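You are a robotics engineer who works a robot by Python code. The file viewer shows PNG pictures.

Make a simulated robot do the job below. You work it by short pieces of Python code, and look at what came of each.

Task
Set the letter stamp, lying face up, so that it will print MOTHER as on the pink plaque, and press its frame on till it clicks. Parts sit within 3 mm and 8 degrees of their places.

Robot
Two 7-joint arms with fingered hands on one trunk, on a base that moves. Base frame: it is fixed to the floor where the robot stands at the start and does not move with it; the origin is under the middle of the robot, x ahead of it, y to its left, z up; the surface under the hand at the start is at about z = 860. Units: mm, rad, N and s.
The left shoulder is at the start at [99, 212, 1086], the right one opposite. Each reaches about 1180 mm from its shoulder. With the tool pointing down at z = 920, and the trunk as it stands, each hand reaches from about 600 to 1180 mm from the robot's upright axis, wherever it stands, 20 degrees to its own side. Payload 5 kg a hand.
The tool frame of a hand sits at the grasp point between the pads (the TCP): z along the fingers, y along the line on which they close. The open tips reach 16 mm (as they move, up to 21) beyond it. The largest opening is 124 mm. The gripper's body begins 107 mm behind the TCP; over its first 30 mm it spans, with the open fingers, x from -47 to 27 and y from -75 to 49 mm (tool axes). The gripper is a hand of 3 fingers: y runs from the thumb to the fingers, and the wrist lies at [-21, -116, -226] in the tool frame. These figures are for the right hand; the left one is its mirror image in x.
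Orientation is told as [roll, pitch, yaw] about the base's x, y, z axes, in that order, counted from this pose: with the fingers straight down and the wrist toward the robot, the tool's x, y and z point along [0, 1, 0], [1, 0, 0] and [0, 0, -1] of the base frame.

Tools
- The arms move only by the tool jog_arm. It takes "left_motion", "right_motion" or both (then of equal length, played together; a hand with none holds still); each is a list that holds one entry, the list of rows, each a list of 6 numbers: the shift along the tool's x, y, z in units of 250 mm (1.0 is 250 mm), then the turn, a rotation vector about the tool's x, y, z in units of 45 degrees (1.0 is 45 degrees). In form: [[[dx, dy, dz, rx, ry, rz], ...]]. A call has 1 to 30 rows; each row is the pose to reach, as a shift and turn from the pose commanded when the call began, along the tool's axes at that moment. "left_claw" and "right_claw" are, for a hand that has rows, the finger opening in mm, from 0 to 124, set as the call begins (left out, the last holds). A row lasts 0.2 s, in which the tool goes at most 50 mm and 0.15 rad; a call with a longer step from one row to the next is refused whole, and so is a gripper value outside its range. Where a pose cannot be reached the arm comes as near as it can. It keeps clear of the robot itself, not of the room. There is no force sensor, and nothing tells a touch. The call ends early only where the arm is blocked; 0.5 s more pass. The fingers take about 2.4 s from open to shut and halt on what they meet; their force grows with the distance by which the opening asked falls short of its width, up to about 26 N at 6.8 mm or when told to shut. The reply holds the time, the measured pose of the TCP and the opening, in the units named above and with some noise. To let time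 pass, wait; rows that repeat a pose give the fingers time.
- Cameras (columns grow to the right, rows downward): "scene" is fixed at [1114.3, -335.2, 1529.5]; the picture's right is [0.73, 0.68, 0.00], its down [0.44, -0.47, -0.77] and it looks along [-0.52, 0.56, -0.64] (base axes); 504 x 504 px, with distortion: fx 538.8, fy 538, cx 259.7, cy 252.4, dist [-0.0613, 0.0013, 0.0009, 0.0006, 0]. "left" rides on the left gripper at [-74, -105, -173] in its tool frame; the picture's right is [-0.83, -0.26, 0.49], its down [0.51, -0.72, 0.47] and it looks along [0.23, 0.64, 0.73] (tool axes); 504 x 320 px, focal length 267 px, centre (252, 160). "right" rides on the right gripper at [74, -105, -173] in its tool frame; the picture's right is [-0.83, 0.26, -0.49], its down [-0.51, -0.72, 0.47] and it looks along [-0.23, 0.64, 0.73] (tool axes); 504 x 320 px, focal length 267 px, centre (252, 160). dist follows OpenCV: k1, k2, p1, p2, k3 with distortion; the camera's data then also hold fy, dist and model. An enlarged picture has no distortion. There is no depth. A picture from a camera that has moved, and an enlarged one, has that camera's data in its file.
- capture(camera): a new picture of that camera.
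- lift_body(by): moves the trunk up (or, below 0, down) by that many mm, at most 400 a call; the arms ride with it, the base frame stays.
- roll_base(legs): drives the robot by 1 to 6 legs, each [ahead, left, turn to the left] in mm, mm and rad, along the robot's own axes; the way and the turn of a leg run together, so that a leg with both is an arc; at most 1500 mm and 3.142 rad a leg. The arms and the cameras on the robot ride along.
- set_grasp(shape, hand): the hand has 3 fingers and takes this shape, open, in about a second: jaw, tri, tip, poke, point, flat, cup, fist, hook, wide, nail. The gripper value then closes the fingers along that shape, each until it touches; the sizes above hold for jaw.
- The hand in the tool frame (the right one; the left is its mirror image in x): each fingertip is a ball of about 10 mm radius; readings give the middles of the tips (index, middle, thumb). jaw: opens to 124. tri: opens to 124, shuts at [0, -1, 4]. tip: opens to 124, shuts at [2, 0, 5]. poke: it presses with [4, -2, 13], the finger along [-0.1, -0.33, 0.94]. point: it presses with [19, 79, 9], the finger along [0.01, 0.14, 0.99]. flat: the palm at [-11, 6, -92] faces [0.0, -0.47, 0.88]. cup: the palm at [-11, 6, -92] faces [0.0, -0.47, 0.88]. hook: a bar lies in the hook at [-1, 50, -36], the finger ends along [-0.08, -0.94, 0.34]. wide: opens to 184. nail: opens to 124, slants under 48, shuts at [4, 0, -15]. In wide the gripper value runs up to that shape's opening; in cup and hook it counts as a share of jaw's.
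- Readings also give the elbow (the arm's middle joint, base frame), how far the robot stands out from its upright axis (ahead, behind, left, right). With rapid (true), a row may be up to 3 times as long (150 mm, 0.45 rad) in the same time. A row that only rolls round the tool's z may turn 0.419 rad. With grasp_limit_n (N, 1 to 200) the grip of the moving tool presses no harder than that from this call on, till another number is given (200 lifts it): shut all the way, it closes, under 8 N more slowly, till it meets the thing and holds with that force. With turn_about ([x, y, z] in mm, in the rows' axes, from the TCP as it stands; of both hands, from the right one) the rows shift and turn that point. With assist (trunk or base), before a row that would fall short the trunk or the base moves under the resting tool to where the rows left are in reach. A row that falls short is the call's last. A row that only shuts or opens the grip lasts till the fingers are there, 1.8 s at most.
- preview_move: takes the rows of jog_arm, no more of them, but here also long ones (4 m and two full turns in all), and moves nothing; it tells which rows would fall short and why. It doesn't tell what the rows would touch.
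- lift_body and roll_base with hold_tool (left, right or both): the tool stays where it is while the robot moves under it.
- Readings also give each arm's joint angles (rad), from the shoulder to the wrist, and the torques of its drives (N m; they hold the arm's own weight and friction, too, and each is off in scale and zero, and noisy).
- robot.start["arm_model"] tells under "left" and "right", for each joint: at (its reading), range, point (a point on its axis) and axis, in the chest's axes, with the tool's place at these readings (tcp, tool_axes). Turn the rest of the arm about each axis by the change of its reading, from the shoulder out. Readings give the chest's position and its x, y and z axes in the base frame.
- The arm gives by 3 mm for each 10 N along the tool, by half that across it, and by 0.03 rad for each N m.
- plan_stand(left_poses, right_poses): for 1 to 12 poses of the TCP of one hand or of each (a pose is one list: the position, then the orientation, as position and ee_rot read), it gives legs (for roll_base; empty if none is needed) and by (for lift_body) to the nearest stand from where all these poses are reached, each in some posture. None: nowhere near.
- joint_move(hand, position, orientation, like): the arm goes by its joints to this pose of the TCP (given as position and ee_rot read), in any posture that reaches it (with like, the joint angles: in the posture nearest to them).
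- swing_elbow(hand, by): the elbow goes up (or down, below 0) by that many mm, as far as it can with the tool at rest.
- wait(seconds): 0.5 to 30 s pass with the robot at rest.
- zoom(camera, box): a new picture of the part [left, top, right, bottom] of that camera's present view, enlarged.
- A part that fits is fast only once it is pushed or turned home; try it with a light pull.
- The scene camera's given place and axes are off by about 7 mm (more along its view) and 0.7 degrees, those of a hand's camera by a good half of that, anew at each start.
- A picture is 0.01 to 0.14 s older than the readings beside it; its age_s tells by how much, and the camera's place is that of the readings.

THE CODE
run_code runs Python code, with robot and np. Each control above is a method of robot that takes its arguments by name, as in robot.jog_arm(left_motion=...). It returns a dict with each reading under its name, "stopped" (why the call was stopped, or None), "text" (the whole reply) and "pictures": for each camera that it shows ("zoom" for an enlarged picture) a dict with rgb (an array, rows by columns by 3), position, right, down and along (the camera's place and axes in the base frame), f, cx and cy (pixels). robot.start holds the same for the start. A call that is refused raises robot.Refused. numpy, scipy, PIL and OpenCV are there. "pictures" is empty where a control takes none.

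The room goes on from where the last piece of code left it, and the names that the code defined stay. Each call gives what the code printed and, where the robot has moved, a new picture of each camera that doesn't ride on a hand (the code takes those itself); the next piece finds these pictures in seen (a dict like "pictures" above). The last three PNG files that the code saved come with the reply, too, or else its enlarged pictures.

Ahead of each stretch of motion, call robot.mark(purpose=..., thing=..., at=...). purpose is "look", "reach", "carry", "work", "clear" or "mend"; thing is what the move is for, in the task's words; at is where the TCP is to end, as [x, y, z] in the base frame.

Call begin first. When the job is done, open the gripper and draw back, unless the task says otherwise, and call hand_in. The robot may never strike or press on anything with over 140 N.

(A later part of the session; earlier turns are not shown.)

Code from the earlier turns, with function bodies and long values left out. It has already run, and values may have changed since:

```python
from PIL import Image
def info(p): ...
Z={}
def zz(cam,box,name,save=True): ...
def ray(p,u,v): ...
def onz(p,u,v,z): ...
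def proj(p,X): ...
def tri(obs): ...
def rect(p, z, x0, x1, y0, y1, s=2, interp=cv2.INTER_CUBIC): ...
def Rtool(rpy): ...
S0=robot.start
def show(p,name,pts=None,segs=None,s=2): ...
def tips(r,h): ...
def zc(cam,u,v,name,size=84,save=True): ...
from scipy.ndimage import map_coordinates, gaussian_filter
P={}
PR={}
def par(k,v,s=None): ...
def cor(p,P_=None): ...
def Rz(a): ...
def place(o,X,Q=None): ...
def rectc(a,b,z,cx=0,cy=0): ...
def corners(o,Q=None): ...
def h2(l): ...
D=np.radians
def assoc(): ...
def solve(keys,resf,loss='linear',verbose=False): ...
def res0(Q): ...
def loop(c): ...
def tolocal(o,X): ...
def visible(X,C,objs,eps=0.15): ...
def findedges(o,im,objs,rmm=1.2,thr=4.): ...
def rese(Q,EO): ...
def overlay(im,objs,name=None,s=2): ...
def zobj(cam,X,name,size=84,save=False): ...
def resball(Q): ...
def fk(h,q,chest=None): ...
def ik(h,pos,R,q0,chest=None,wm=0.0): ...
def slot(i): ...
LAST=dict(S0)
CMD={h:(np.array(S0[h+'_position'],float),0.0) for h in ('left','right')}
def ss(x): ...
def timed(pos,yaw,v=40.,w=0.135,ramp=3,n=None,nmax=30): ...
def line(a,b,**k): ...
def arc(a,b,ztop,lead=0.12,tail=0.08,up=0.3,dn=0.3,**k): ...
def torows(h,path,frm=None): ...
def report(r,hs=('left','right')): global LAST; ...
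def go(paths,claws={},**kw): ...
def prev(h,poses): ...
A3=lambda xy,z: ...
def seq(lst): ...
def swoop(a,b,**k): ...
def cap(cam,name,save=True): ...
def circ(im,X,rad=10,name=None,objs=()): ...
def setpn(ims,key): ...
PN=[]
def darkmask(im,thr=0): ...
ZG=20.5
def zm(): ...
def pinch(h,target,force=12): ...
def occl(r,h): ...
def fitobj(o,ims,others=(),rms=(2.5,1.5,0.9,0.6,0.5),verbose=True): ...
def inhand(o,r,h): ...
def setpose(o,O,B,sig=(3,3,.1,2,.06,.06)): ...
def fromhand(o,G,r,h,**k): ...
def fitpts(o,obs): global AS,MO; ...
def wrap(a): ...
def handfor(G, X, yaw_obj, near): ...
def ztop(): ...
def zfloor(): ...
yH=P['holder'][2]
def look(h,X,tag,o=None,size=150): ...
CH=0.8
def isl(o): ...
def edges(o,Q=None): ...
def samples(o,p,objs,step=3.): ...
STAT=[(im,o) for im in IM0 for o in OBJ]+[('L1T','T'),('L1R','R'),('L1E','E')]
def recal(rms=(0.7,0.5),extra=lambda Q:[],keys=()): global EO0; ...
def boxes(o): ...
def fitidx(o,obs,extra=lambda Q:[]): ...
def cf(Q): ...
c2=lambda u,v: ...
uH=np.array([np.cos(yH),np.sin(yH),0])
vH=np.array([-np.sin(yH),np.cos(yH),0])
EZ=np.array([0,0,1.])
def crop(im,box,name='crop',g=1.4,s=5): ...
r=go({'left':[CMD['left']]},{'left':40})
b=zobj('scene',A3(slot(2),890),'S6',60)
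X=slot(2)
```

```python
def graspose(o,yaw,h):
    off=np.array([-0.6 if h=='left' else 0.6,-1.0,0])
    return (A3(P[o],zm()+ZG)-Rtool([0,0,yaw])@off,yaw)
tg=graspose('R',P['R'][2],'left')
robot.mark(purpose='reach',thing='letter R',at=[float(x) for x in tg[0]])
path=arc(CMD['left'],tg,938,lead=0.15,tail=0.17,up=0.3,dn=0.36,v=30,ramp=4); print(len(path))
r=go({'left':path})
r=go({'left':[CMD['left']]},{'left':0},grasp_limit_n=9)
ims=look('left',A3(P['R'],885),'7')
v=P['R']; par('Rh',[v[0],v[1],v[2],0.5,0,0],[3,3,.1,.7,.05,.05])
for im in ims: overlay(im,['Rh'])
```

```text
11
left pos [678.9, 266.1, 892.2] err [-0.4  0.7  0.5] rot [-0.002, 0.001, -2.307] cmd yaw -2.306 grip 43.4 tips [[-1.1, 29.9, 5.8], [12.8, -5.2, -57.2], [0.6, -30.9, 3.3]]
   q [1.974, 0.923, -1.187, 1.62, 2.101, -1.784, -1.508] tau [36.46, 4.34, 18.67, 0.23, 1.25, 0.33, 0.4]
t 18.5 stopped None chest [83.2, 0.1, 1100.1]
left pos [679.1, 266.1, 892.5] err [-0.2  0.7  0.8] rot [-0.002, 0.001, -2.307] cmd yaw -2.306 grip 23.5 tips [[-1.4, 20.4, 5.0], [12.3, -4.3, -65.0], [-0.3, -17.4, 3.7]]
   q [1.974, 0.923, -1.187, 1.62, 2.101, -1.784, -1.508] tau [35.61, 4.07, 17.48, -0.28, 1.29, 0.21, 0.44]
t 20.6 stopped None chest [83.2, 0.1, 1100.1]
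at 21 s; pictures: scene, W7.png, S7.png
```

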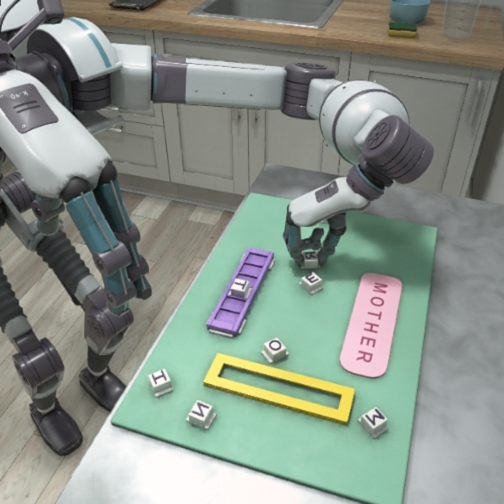

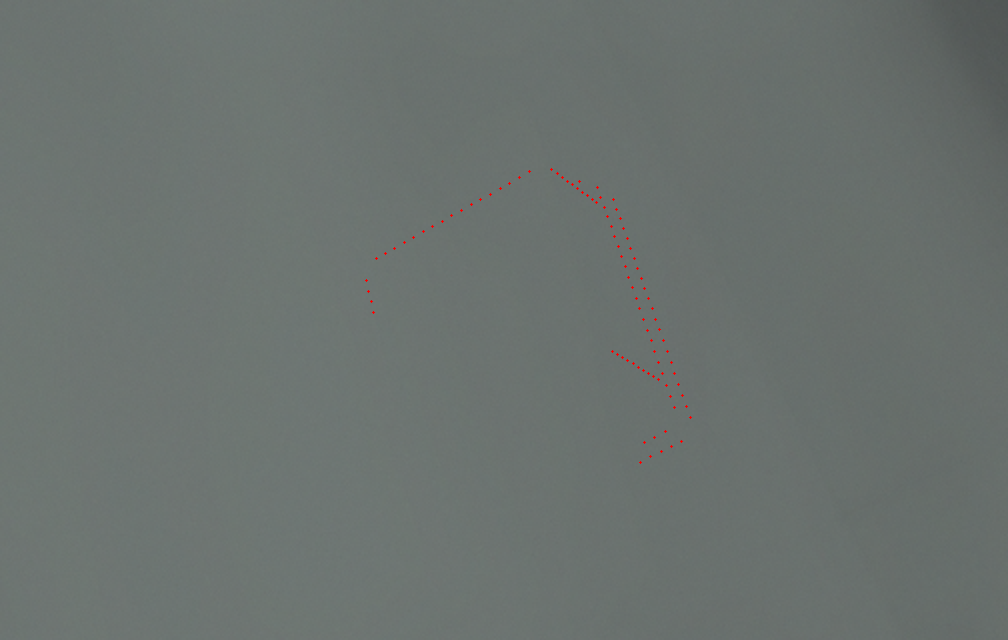

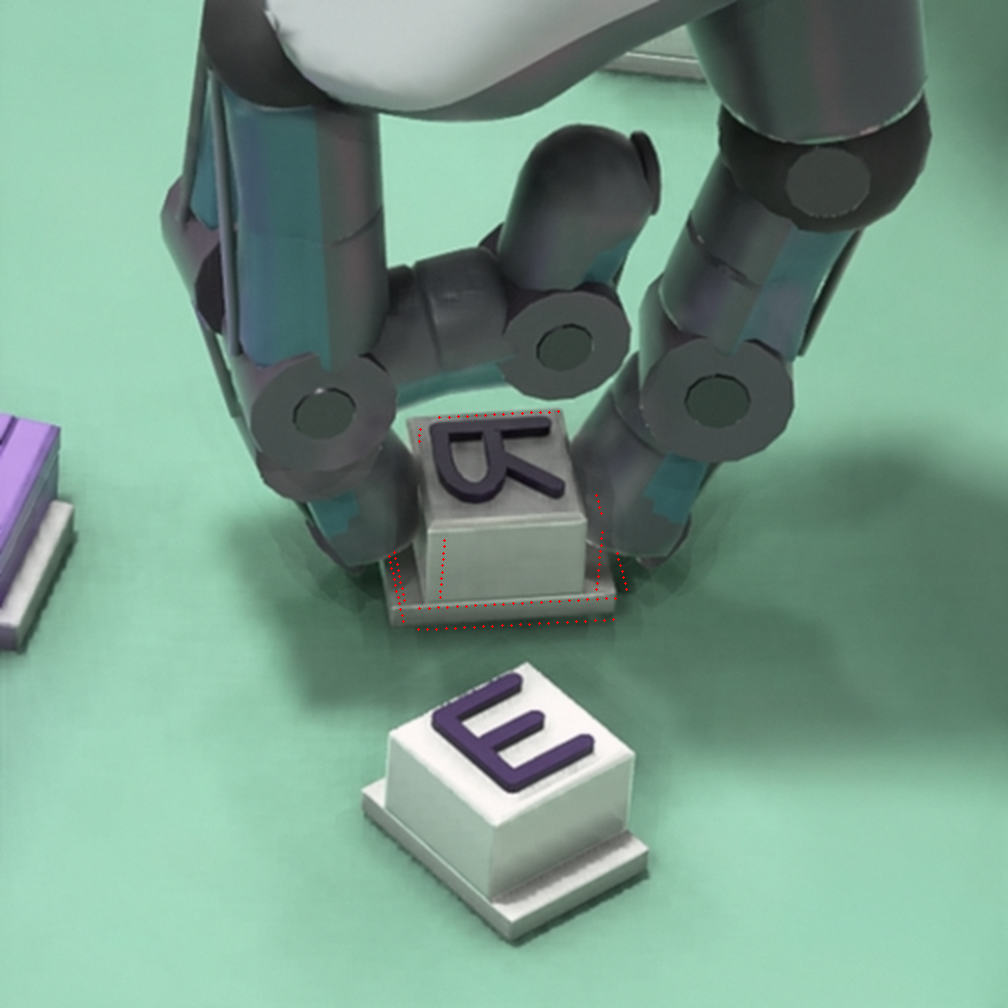

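```python
u=np.array([np.cos(v[2]),np.sin(v[2])])
par('Rh',[v[0]+2.2*u[0],v[1]+2.2*u[1],v[2],0.8,0,0],[2,2,.1,.5,.05,.05])
fitobj('Rh',['S7'],rms=(0.9,0.6,0.4)); overlay('S7',['Rh'])
G=inhand('Rh',LAST,'left'); print(G[0].round(1),G[1].round(3)); print(tolocal('Rh',tips(LAST,'left')[[0,2]]).round(1))
tg=handfor(G,A3(slot(5),ztop()+5),yH,D(25)); print(tg)
path=arc(CMD['left'],tg,940,lead=0.08,tail=0.06,up=0.22,dn=0.28,w=0.14,ramp=4); print(len(path))
pv=robot.preview_move(left_motion=[[[float(x) for x in row] for row in torows('left',path)]]); print(pv['text'])
if 'every row is in reach' in pv['text']:
    robot.mark(purpose='carry',thing='letter R',at=[float(x) for x in handfor(G,A3(slot(5),zfloor()),yH,D(25))[0]])
    r=go({'left':path})
    fromhand('Rh',G,r,'left')
    ims=look('left',A3(slot(5),895),'8')
    for im in ims: overlay(im,['Rh','holder','Ts'])
```

```text
Rh xy [678.02 265.62] yaw -133.5 dz,tilt [ 0.9 -2.1  2.4] sd [0.435 0.546 0.009 0.497 0.02  0.01 ] [('S7', 47, 0.29)]
[-0.4  1.1 20.4] [[-0.024  0.999  0.033]
 [ 0.999  0.023  0.041]
 [ 0.041  0.034 -0.999]]
[[ 18.7  -1.   16.2]
 [-19.2  -0.9  15.9]]
(array([606.47854876, 197.84708716, 911.71980101]), np.float64(0.4597241401325594))
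24
every row is in reach
left fingertips at the last pose, as now bent (base frame): [[626.0, 205.0, 907.0], [596.0, 207.0, 977.0], [590.0, 190.0, 909.0]]
left pos [605.4, 196.7, 910.5] err [-1.1 -1.1 -1.2] rot [-0.002, -0.002, 0.458] cmd yaw 0.460 grip 23.4 tips [[-1.4, 20.4, 5.0], [11.8, -1.9, -71.0], [-0.3, -17.4, 3.7]]
   q [2.129, 0.99, -1.354, 2.407, 1.018, -1.859, 1.74] tau [27.28, 0.7, 15.09, -3.11, -1.08, 0.22, 0.42]
t 25.9 stopped None chest [80.7, 0.9, 1098.0]
at 26 s; pictures: scene, S7.png, W8.png, S8.png
```

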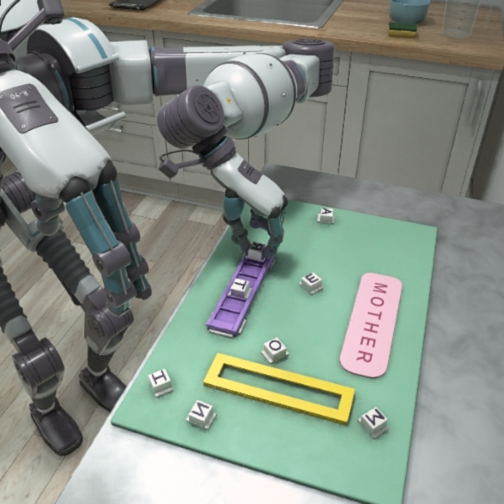

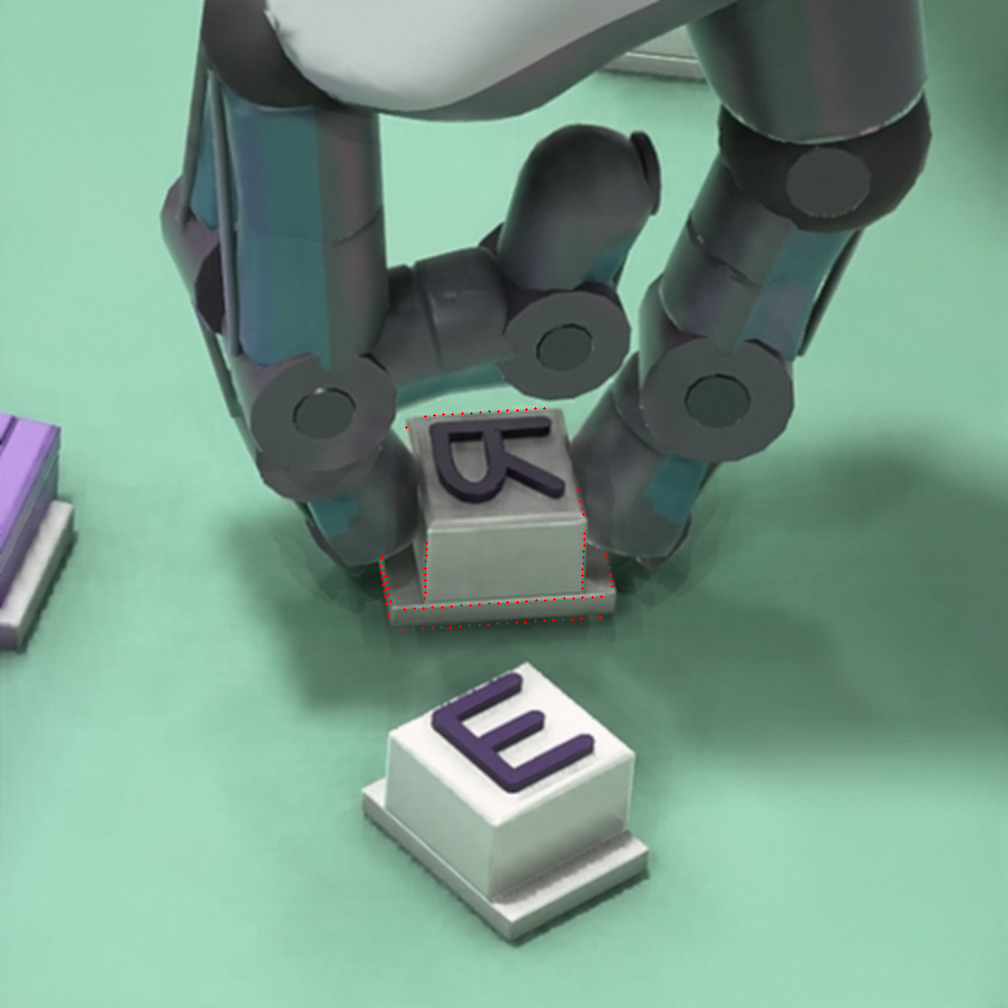

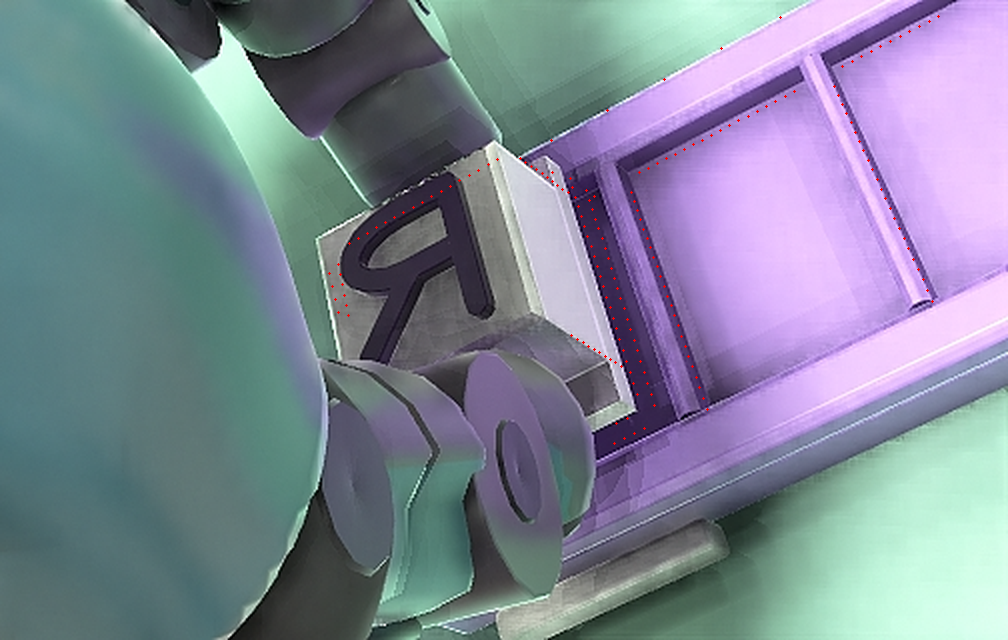

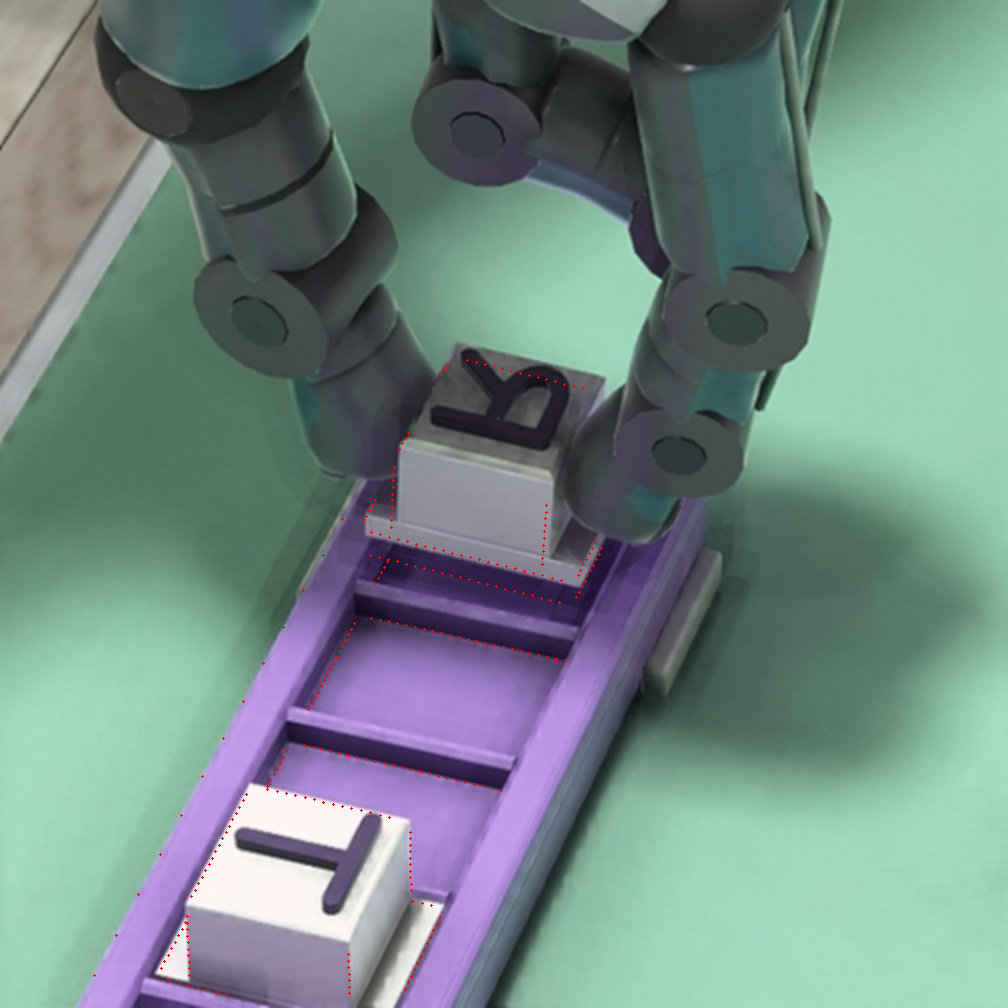

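```python
def grad(im):
    p=Z[im]
    if 'gx' not in p:
        g=np.log(gaussian_filter(p['rgb'].astype(float),(1.0,1.0,0))+25); p['gy'],p['gx']=np.gradient(g,axis=(0,1))
    return p['gx'],p['gy']
def search(o,ims,others=(),rng=(3,3,3),st=0.4):
    ax=[np.arange(-r_,r_+1e-6,st) if r_>0 else np.array([0.]) for r_ in rng]
    T=np.stack(np.meshgrid(*ax,indexing='ij'),-1).reshape(-1,3); sc=np.zeros(len(T))
    for im in ims:
        p=Z[im]; ii,tt,uv,n,X=samples(o,p,[o]+list(others),2.)
        if len(ii)<5: continue
        gx,gy=grad(im); q=cor(p); Xm=X.mean(0); sh=proj(q,Xm+T)-proj(q,Xm)
        U=np.rint(uv[None]+sh[:,None]).astype(int); u=np.clip(U[...,0],0,gx.shape[1]-1); v=np.clip(U[...,1],0,gx.shape[0]-1)
        g=np.linalg.norm(gx[v,u]*n[None,:,0,None]+gy[v,u]*n[None,:,1,None],axis=2)
        s=np.minimum(g,0.10).mean(1); sc+=s/s.max()
    sc-=0.004*(T**2).sum(1); t=T[sc.argmax()]
    P[o][:2]+=t[:2]
    if len(P[o])>3: P[o][3]+=t[2]
    print('search',o,t.round(1))
def regcam(ims,key,objs,occl_objs=()):
    par(key,np.zeros(6),[.8,.8,.8,.002,.002,.002])
    for im in ims: Z[im]['pn']=key
    for rm in (1.3,0.8,0.5,0.4):
        E=[e for im in ims for o in objs for e in [findedges(o,im,list(objs)+list(occl_objs),rm)] if e]
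        solve([key],lambda Q:rese(Q,E),'soft_l1' if rm>1 else 'cauchy')
    print(key,P[key].round(4),[(e['im'],e['o'],len(x),round(float(np.median(np.abs(x))),2)) for e,x in zip(E,rese(P,E))])
def rel(o,i):
    X=tolocal('holder',place(o,np.zeros((1,3))))[0]-np.array([0,(i-2.5)*P['hd'][3],P['hd'][2]-P['hd'][6]])
    print(o,'vs pocket u,v,z',X.round(2),'yaw %.1f'%np.degrees(wrap(P[o][2]-P['holder'][2]+np.pi/2)%np.pi-np.pi/2),'tilt',np.degrees(P[o][4:]).round(1)); return X
b=zobj('left',A3(slot(3),885),'W8b',170); b['occ']=occl(LAST,'left')
regcam(['W8','W8b'],'pn8',['holder','Ts'],['Rh'])
search('Rh',['W8','S8']); PR['Rh']=(P['Rh'].copy(),np.array([2,2,.1,2,.08,.08]))
fitobj('Rh',['W8','S8'],rms=(0.7,0.5,0.4)); X=rel('Rh',5)
for im in ['W8','W8b','S8']: overlay(im,['Rh','holder','Ts'])
```

```text
pn8 [ 1.1461  0.2639  4.7293 -0.004   0.0004 -0.    ] [('W8', 'holder', 40, 0.2), ('W8b', 'holder', 66, 0.27), ('W8b', 'Ts', 51, 0.32)]
search Rh [0.6 0.2 3. ]
Rh xy [607.28 197.25] yaw 25.5 dz,tilt [22.2 -2.7  2.4] sd [0.153 0.13  0.007 0.153 0.013 0.01 ] [('W8', 37, 0.39), ('S8', 52, 0.41)]
Rh vs pocket u,v,z [-0.64 -0.47 12.24] yaw 0.5 tilt [-2.7  2.4]
at 26 s; pictures: W8.png, W8b.png, S8.png
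```

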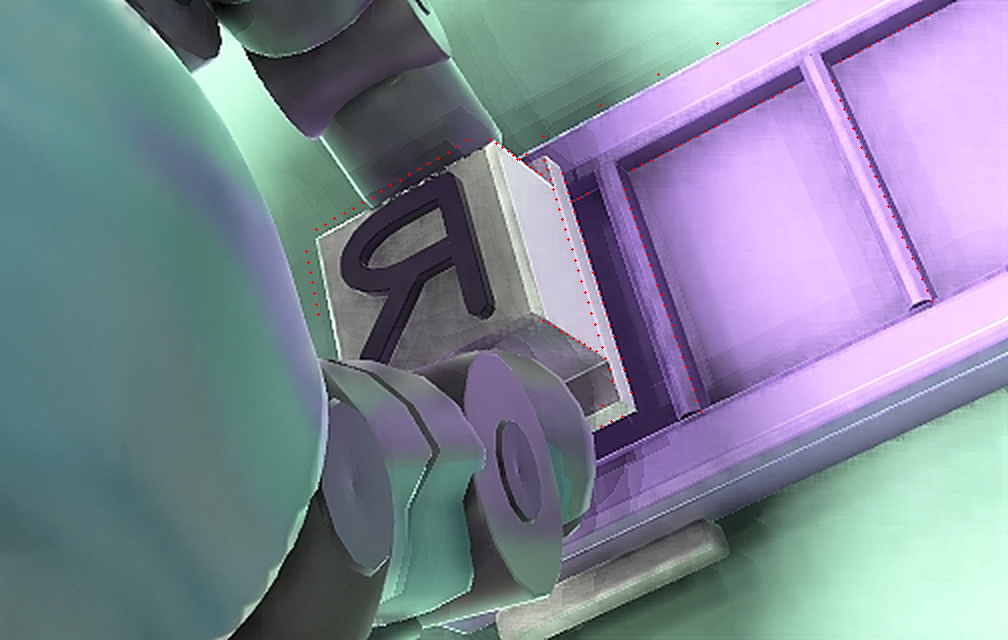

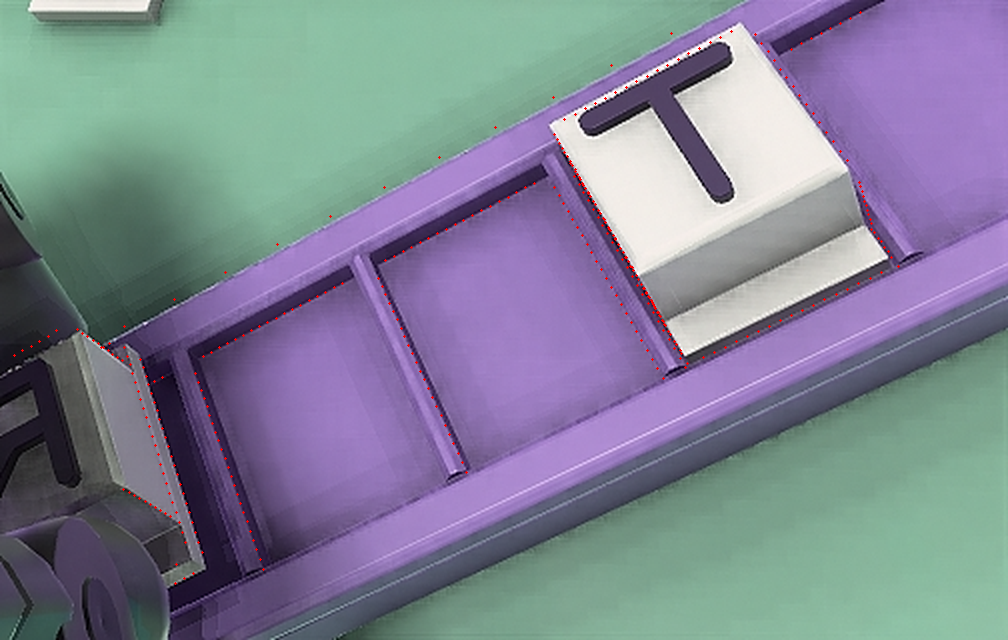

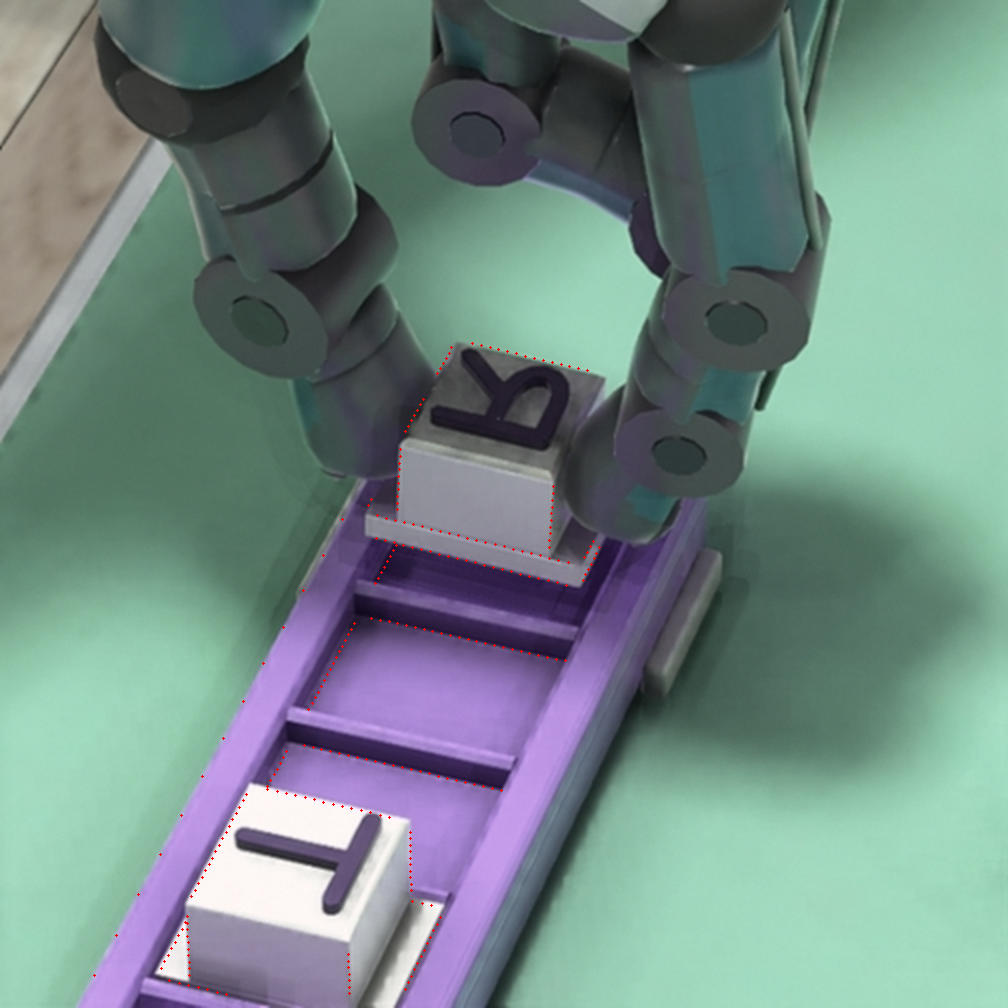

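```python
P['pn8']=np.zeros(6)
Hh=P['hd'][2]
obs=[((18.3,60),(184,347)),((-18.3,60),(251,572)),((18.3,30),(361,254)),((-18.3,30),(456,474)),((18.3,0),(551,156)),((-18.3,0),(673,371)),((18.3,-30),(765,41)),((-18.3,-30),(911,256))]
XL=np.array([[a,b,Hh] for (a,b),_ in obs]); UV=np.array(h2([x for _,x in obs]))
d,w,h,L,W,t=P['ld']
XT=np.array([[d/2-.4,w/2-.4,h-.4],[d/2-.4,-w/2+.4,h-.4],[-d/2+.4,-w/2+.4,h-.4],[-d/2+.4,w/2-.4,h-.4],[-L/2,W/2,t],[-L/2,-W/2,t]]); UT=np.array(h2([(551,125),(740,23),(849,167),(639,274),(686,357),(887,260)]))
def rf(Q): return [(proj(cor(Z['W8b'],Q),place('holder',XL,Q))-UV)/2.,(proj(cor(Z['W8b'],Q),place('Ts',XT,Q))-UT)/1.5]
print([x.round(1).ravel() for x in rf(P)])
X=slot(2); par('Ts',[X[0],X[1],yH,10.0,0,0],[.5,.5,.02,.5,.005,.005])
solve(['pn8','Ts'],rf,'linear',True); print([x.round(1).ravel() for x in rf(P)])
def cf2(Q):
    d,w,h,L,W,t=Q['ld']
    return np.array([[d/2-.3,w/2-.3,h-.5],[d/2-.3,-w/2+.3,h-.5],[-d/2,-w/2,h-CH],[-L/2,-W/2,t],[-L/2,-W/2,0],[L/2,-W/2,t]])
def cf3(Q):
    d,w,h,L,W,t=Q['ld']
    return np.array([[-d/2+CH,w/2-CH,h],[-d/2,-w/2,h-CH],[d/2,-w/2,h-CH],[-L/2,-W/2,t],[-L/2,-W/2,0],[L/2,-W/2,t],[L/2,-W/2,0]])
fitidx('Rh',[('W8',cf2,[(316,238),(496,141),(543,316),(619,402),(636,411),(548,155)]),('S8',cf3,[(456,343),(399,445),(554,480),(366,514),(366,533),(582,567),(581,586)])])
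rel('Rh',5)
for im in ['W8','W8b']: overlay(im,['Rh','holder','Ts'])
```

```text
[array([-3. ,  1.3, -0.1,  2.6, -2.3,  0.9, -0.5,  2.9, -1.8,  0. ,  0. ,  2.5, -3.8,  1.6, -0.3,  2.9]), array([ 0.3,  3.1, -0.5,  4.2, -2.4,  3.7, -0.6,  2. , -0.8,  3.3,  0.3,  3. ])]
cost 16.534883028560074 40
pn8 [-0.472  0.748 -0.278 -0.001 -0.001 -0.   ] +- [0.429 0.409 0.576 0.002 0.002 0.002]
Ts [645.815 116.705   0.439  10.333   0.     -0.001] +- [0.289 0.23  0.008 0.441 0.005 0.005]
[array([-1.8, -0.4,  1.2,  0.7, -1.1, -0.9,  0.8,  0.9, -0.6, -1.7,  1.3,  0.5, -2.5, -0.1,  1. ,  1. ]), array([ 1. ,  0.2,  0.1,  1.1, -1.7,  0.3,  0.2, -1.2,  0.1,  0.2,  1.1, -0.3])]
[array([ 0.9, -0.8, -0.5,  0.5,  2.8,  0.5,  2.1, -0.5,  1.8,  0.6, -0. ,  0.7]), array([ 2.3, -3.3,  1. , -1.4,  0.1, -0.3,  0.5, -0.9,  0.3,  0.4,  0.2, -1. ,  0.1,  0.3])]
[606.06 199.23] 25.1 [21.4  0.7  2.2]
Rh vs pocket u,v,z [-0.91  1.84 11.36] yaw 0.1 tilt [0.7 2.2]
at 26 s; pictures: W8.png, W8b.png
```

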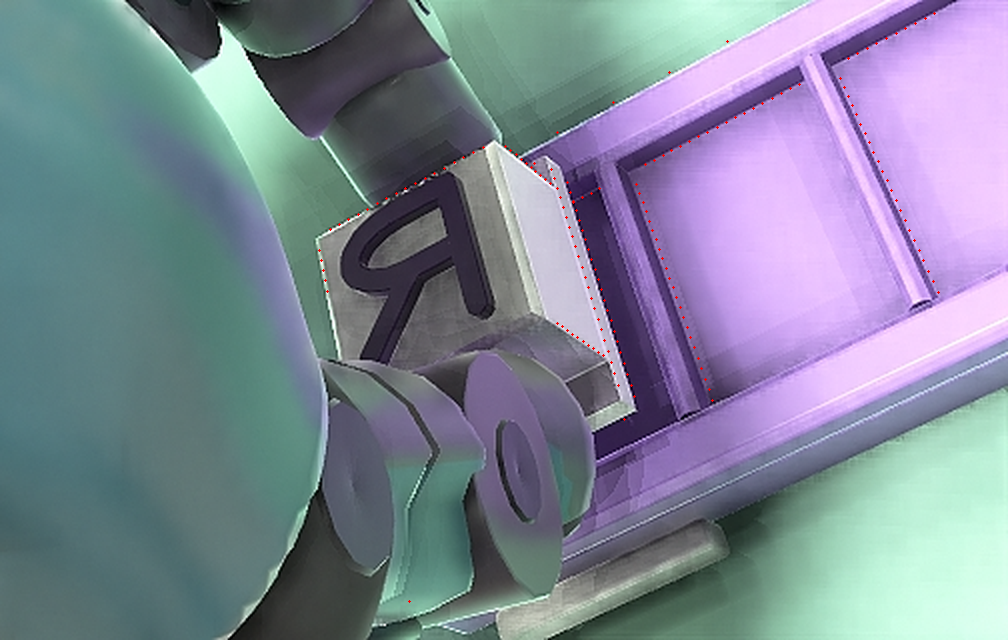

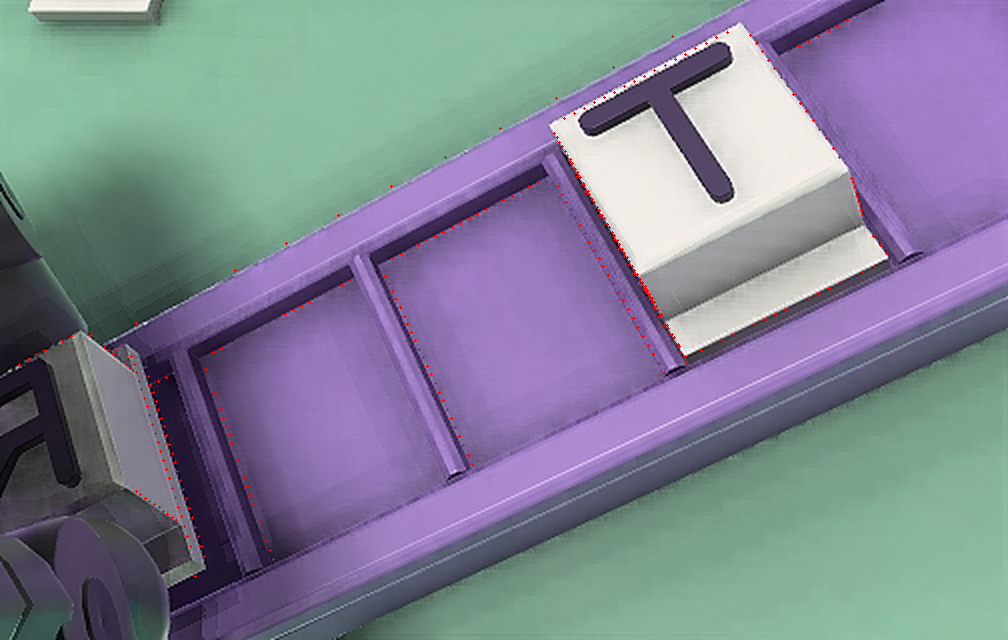

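```python
P['hd'][4]=28.2; P['hd'][6]=5.3; PR['hd']=(P['hd'].copy(),np.array([1.5,.7,.7,.05,.6,.5,.6]))
Z['W8']['objs']=['holder','Ts','Rh']; Z['W8b']['objs']=['holder','Ts','Rh']; Z['S6']['objs']=['holder','Ts']; Z['S8']['objs']=['holder','Ts','Rh']
STAT+=[('W8b','holder'),('W8b','Ts'),('W8','holder'),('S6','Ts'),('S8','Ts'),('S8','holder')]
for k in PN: PR[k]=(np.zeros(6),np.array([.7,.7,.7,.0018,.0018,.0018]))
PN.append('pn8'); PR['Ts']=(P['Ts'].copy(),np.array([1,1,.03,1,.003,.003]))
recal(rms=(0.5,0.4),extra=lambda Q:[x*0.5 for x in rf(Q)]+[np.array([(Q['Ts'][3]-(Q['hd'][2]-Q['hd'][6]))/0.1])],keys=['Ts'])
print(P['pn8'].round(3)); rel('Ts',2)
fitidx('Rh',[('W8',cf2,[(316,238),(496,141),(543,316),(619,402),(636,411),(548,155)]),('S8',cf3,[(456,343),(399,445),(554,480),(366,514),(366,533),(582,567),(581,586)])])
rel('Rh',5)
fitobj('Rh',['W8','S8'],rms=(0.4,0.3)); X=rel('Rh',5)
for im in ['W8','W8b']: overlay(im,['Rh','holder','Ts'])
```

```text
scene [-0.478  8.96  -1.003  0.002 -0.002 -0.006] +- [1.374 0.846 0.983 0.001 0.001 0.001]
right [-4.116  0.955 -0.785  0.006 -0.005 -0.003] +- [1.27  0.937 1.308 0.003 0.003 0.002]
left [ 1.124 -5.04   5.13  -0.004 -0.004  0.001] +- [0.762 0.969 0.736 0.002 0.002 0.002]
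zm [871.569] +- [0.711]
ld [23.838 25.993 20.593 33.9   26.053  4.373] +- [0.07  0.07  0.107 0.073 0.072 0.084]
fd [211.162  56.903 179.409  26.49    9.452] +- [0.33  0.123 0.318 0.115 0.108]
hd [204.711  50.632  14.994  30.017  27.658  34.604   4.951] +- [0.914 0.328 0.407 0.042 0.216 0.207 0.361]
H [690.653 -93.364  -0.321] +- [0.664 0.453 0.004]
N [773.966 -88.694   0.324] +- [0.636 0.467 0.007]
M [952.927  63.788  -0.242] +- [0.542 0.631 0.005]
O [771.641  65.081   1.306] +- [0.48  0.465 0.005]
A [614.99  394.289   0.582] +- [0.525 0.592 0.006]
T [710.985 378.498  -2.737] +- [0.446 0.596 0.005]
R [679.693 266.396  -2.307] +- [0.423 0.5   0.004]
E [717.46  219.463  -0.193] +- [0.41  0.485 0.005]
holder [639.616 129.646   0.436] +- [0.482 0.456 0.002]
frame [818.98   20.573  -1.134] +- [0.523 0.481 0.002]
[array([-0.7,  1.9]), array([-0.2,  0.3]), array([-0.4,  0.2]), array([-0.6, -0.7]), array([-0.9,  0.5]), array([-0.2, -0.6]), array([-0.6, -2.2]), array([-1. ,  1.1]), array([-0. , -0.5])]
[-0.219  0.788 -0.028  0.    -0.     0.001]
Ts vs pocket u,v,z [-0.08  0.47  0.1 ] yaw 0.0 tilt [ 0.  -0.1]
[array([-0. , -0.9, -1.6,  0.2,  1.6,  0.5,  1.2, -0.6,  1. ,  0.5, -0.7,  0.4]), array([ 2.4, -2.5,  0.8, -1.1, -0.3,  0.1,  0.3, -0.5, -0. ,  1. , -0.2, -0.3, -0.3,  1.1])]
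[606.41 199.  ] 24.9 [21.1  0.4  2.1]
Rh vs pocket u,v,z [-0.78  1.85 11.1 ] yaw -0.1 tilt [0.4 2.1]
Rh xy [606.43 199.05] yaw 24.8 dz,tilt [21.1  0.2  1.8] sd [0.163 0.139 0.006 0.126 0.012 0.01 ] [('W8', 44, 0.4), ('S8', 49, 0.22)]
Rh vs pocket u,v,z [-0.74  1.89 11.05] yaw -0.2 tilt [0.2 1.8]
at 26 s; pictures: W8.png, W8b.png
```

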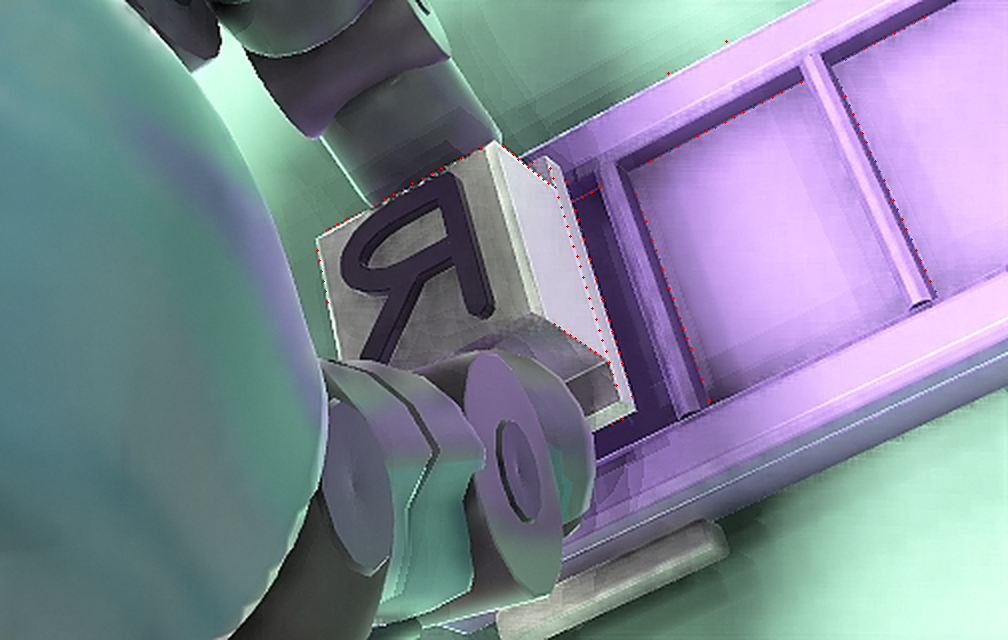

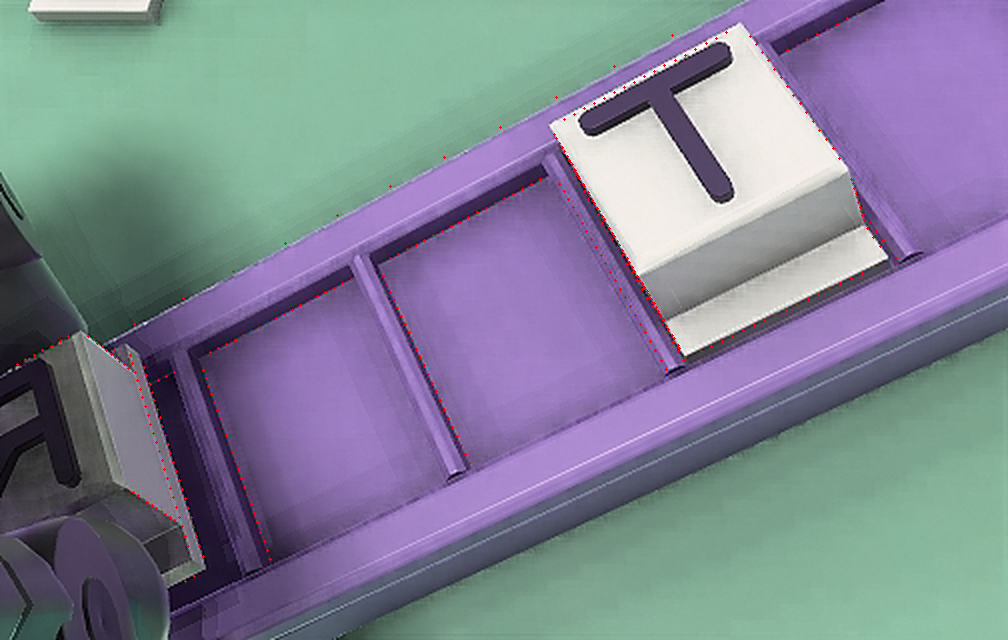

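```python
yH=P['holder'][2]
def insert(h,du,dv,dz,dyaw=0.):
    p0,y0=CMD[h]; lat=du*uH+dv*vH
    path=[(p0+lat*0.8-EZ*dz*0.2,y0+dyaw*0.8),(p0+lat-EZ*dz*0.45,y0+dyaw),(p0+lat-EZ*dz*0.75,y0+dyaw),(p0+lat-EZ*dz,y0+dyaw)]
    return go({h:path})
r=insert('left',0.7,-1.6,10.0)
ims=look('left',A3(slot(5),888),'9')
X=slot(5); par('Rh',[X[0],X[1],yH,11.0,0,D(2)],[2,2,.05,2,.05,.05])
for im in ims: overlay(im,['Rh','holder','Ts'])
```

```text
left pos [606.2, 195.9, 903.9] err [-1.6 -0.8  2.2] rot [-0.005, -0.006, 0.46] cmd yaw 0.460 grip 23.4 tips [[-1.4, 20.4, 5.0], [11.8, -1.9, -71.0], [-0.3, -17.4, 3.7]]
   q [2.115, 0.99, -1.363, 2.407, 0.995, -1.852, 1.742] tau [23.83, 1.07, 11.88, -1.59, -0.26, 0.46, 0.34]
t 27.0 stopped None chest [80.5, 0.7, 1098.1]
at 27 s; pictures: scene, W9.png, S9.png
```

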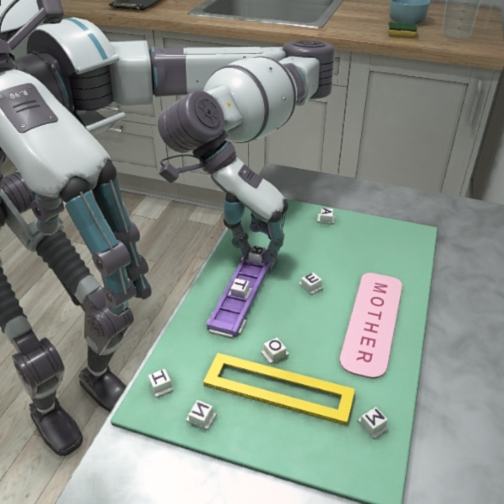

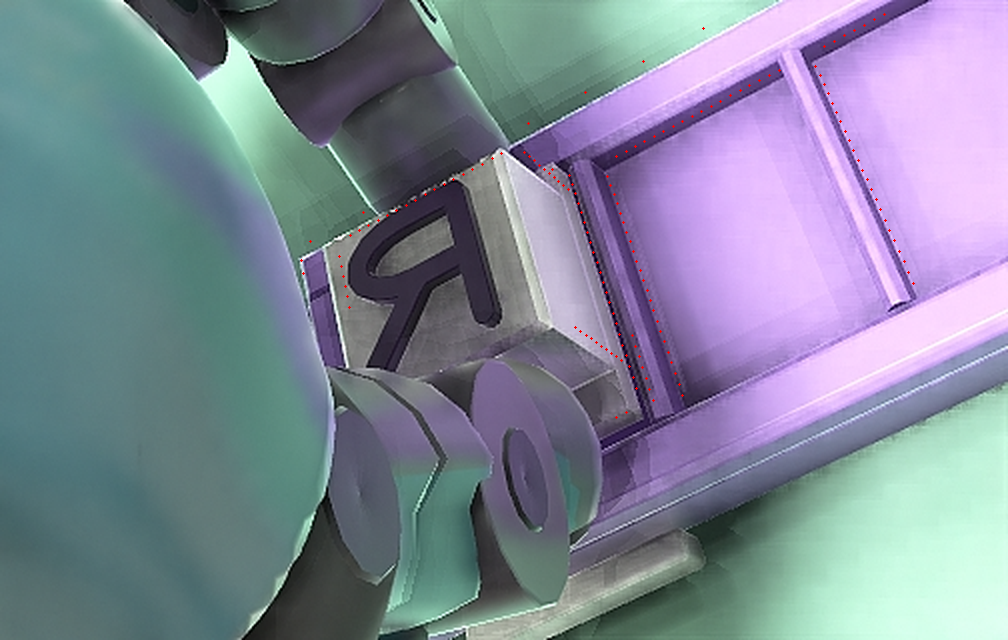

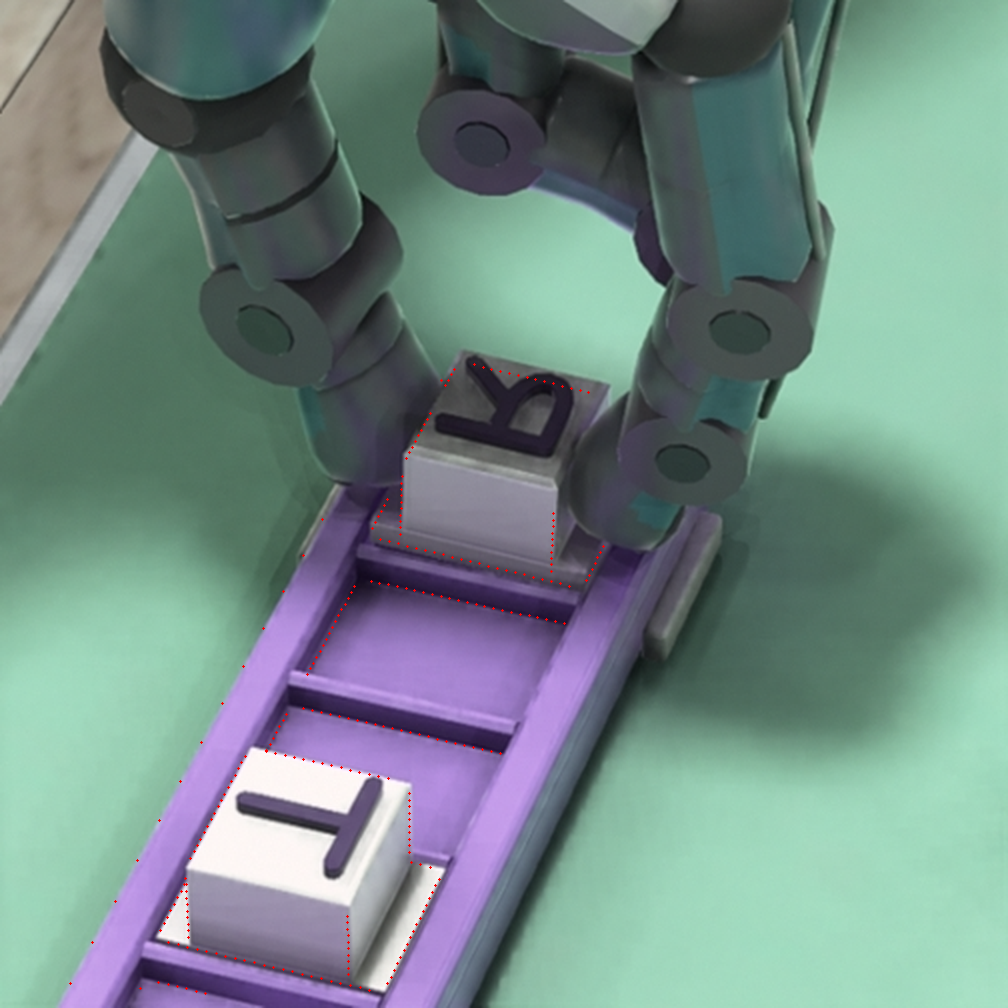

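```python
def regcam(ims,key,objs,occl_objs=(),k=3.,rms=(1.3,0.8,0.5,0.4)):
    par(key,np.zeros(6),[.8,.8,.8,.002,.002,.002])
    for im in ims: Z[im]['pn']=key
    for rm in rms:
        E=[e for im in ims for o in objs for e in [findedges(o,im,list(objs)+list(occl_objs),rm)] if e]
        for e in E: e['sig']*=k
        solve([key],lambda Q:rese(Q,E),'soft_l1')
    print(key,P[key].round(4),[(e['im'],e['o'],len(x),round(float(np.median(np.abs(x))*k),2)) for e,x in zip(E,rese(P,E))])
b=zobj('left',A3(slot(3),885),'W9b',170); b['occ']=occl(LAST,'left')
regcam(['W9','W9b'],'pn9',['holder','Ts'],['Rh'])
P['Rh'][3]=12.5; PR['Rh']=(P['Rh'].copy(),np.array([2,2,.1,2,.08,.08]))
fitidx('Rh',[('W9',cf2,[(325,244),(503,148),(551,326),(624,407),(641,418),(556,163)]),('S9',lambda Q:cf3(Q)[[0,1,2,3,5]],[(462,350),(404,453),(558,488),(370,523),(585,574)])])
rel('Rh',5)
overlay('W9',['Rh','holder','Ts'])
```

```text
pn9 [-0.1216 -0.7413 -0.0235  0.0014 -0.0002  0.    ] [('W9', 'holder', 43, 0.25), ('W9b', 'holder', 79, 0.46), ('W9b', 'Ts', 69, 0.2)]
[array([-0.2, -0.3, -1.4,  0.6,  0.9, -0.3,  2.4,  0.5,  2.3,  0.5, -0.5, -0.4]), array([ 1.9, -0.9,  0.4, -0.7, -0.6,  0.4,  0.6, -0.4,  0.1,  0.5])]
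[608.11 198.22] 24.5 [13.4 -0.4  1.7]
Rh vs pocket u,v,z [0.42 0.42 3.4 ] yaw -0.5 tilt [-0.4  1.7]
at 27 s; pictures: W9.png
```

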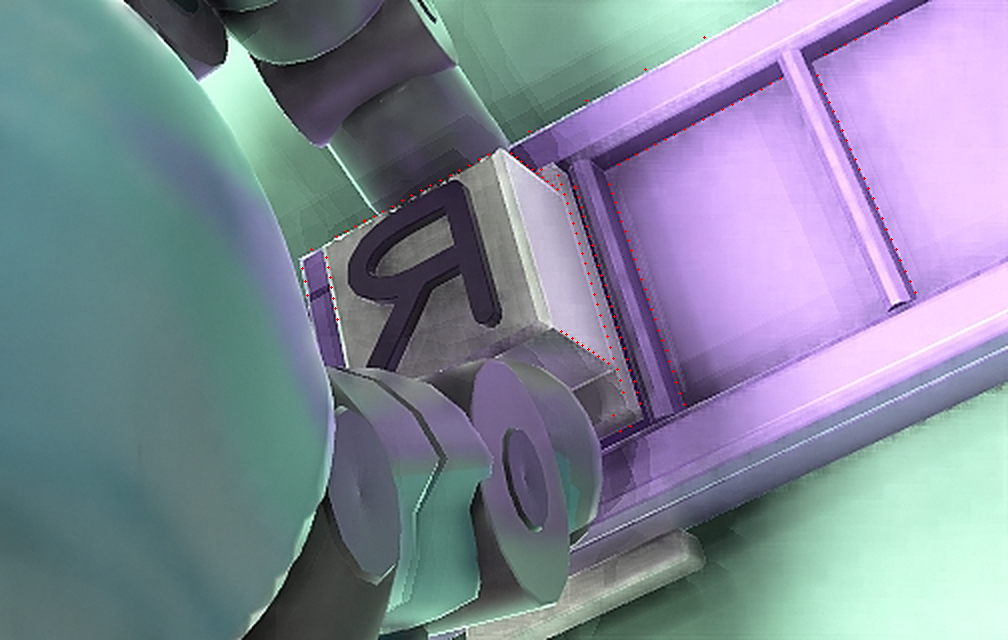

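```python
robot.mark(purpose='clear',thing='letter R',at=[float(x) for x in CMD['left'][0]+35*EZ])
r=go({'left':[(CMD['left'][0]+1.5*EZ,CMD['left'][1])]},{'left':40})
ims=look('left',A3(slot(5),888),'10')
X=slot(5); par('Rs',[X[0],X[1],yH,10.1,0,0],[1,1,.05,1,.05,.05])
for im in ims: overlay(im,['Rs','holder','Ts'])
```

```text
left pos [605.9, 195.8, 904.0] err [-1.9 -0.9  0.8] rot [-0.004, -0.004, 0.457] cmd yaw 0.460 grip 25.0 tips [[-1.5, 21.8, 4.5], [11.8, -1.9, -71.0], [0.3, -20.5, 3.2]]
   q [2.115, 0.99, -1.361, 2.407, 0.997, -1.854, 1.742] tau [25.97, 0.54, 14.24, -3.08, -0.79, 0.35, 0.36]
t 27.7 stopped None chest [80.9, 0.7, 1098.0]
at 28 s; pictures: scene, W10.png, S10.png
```

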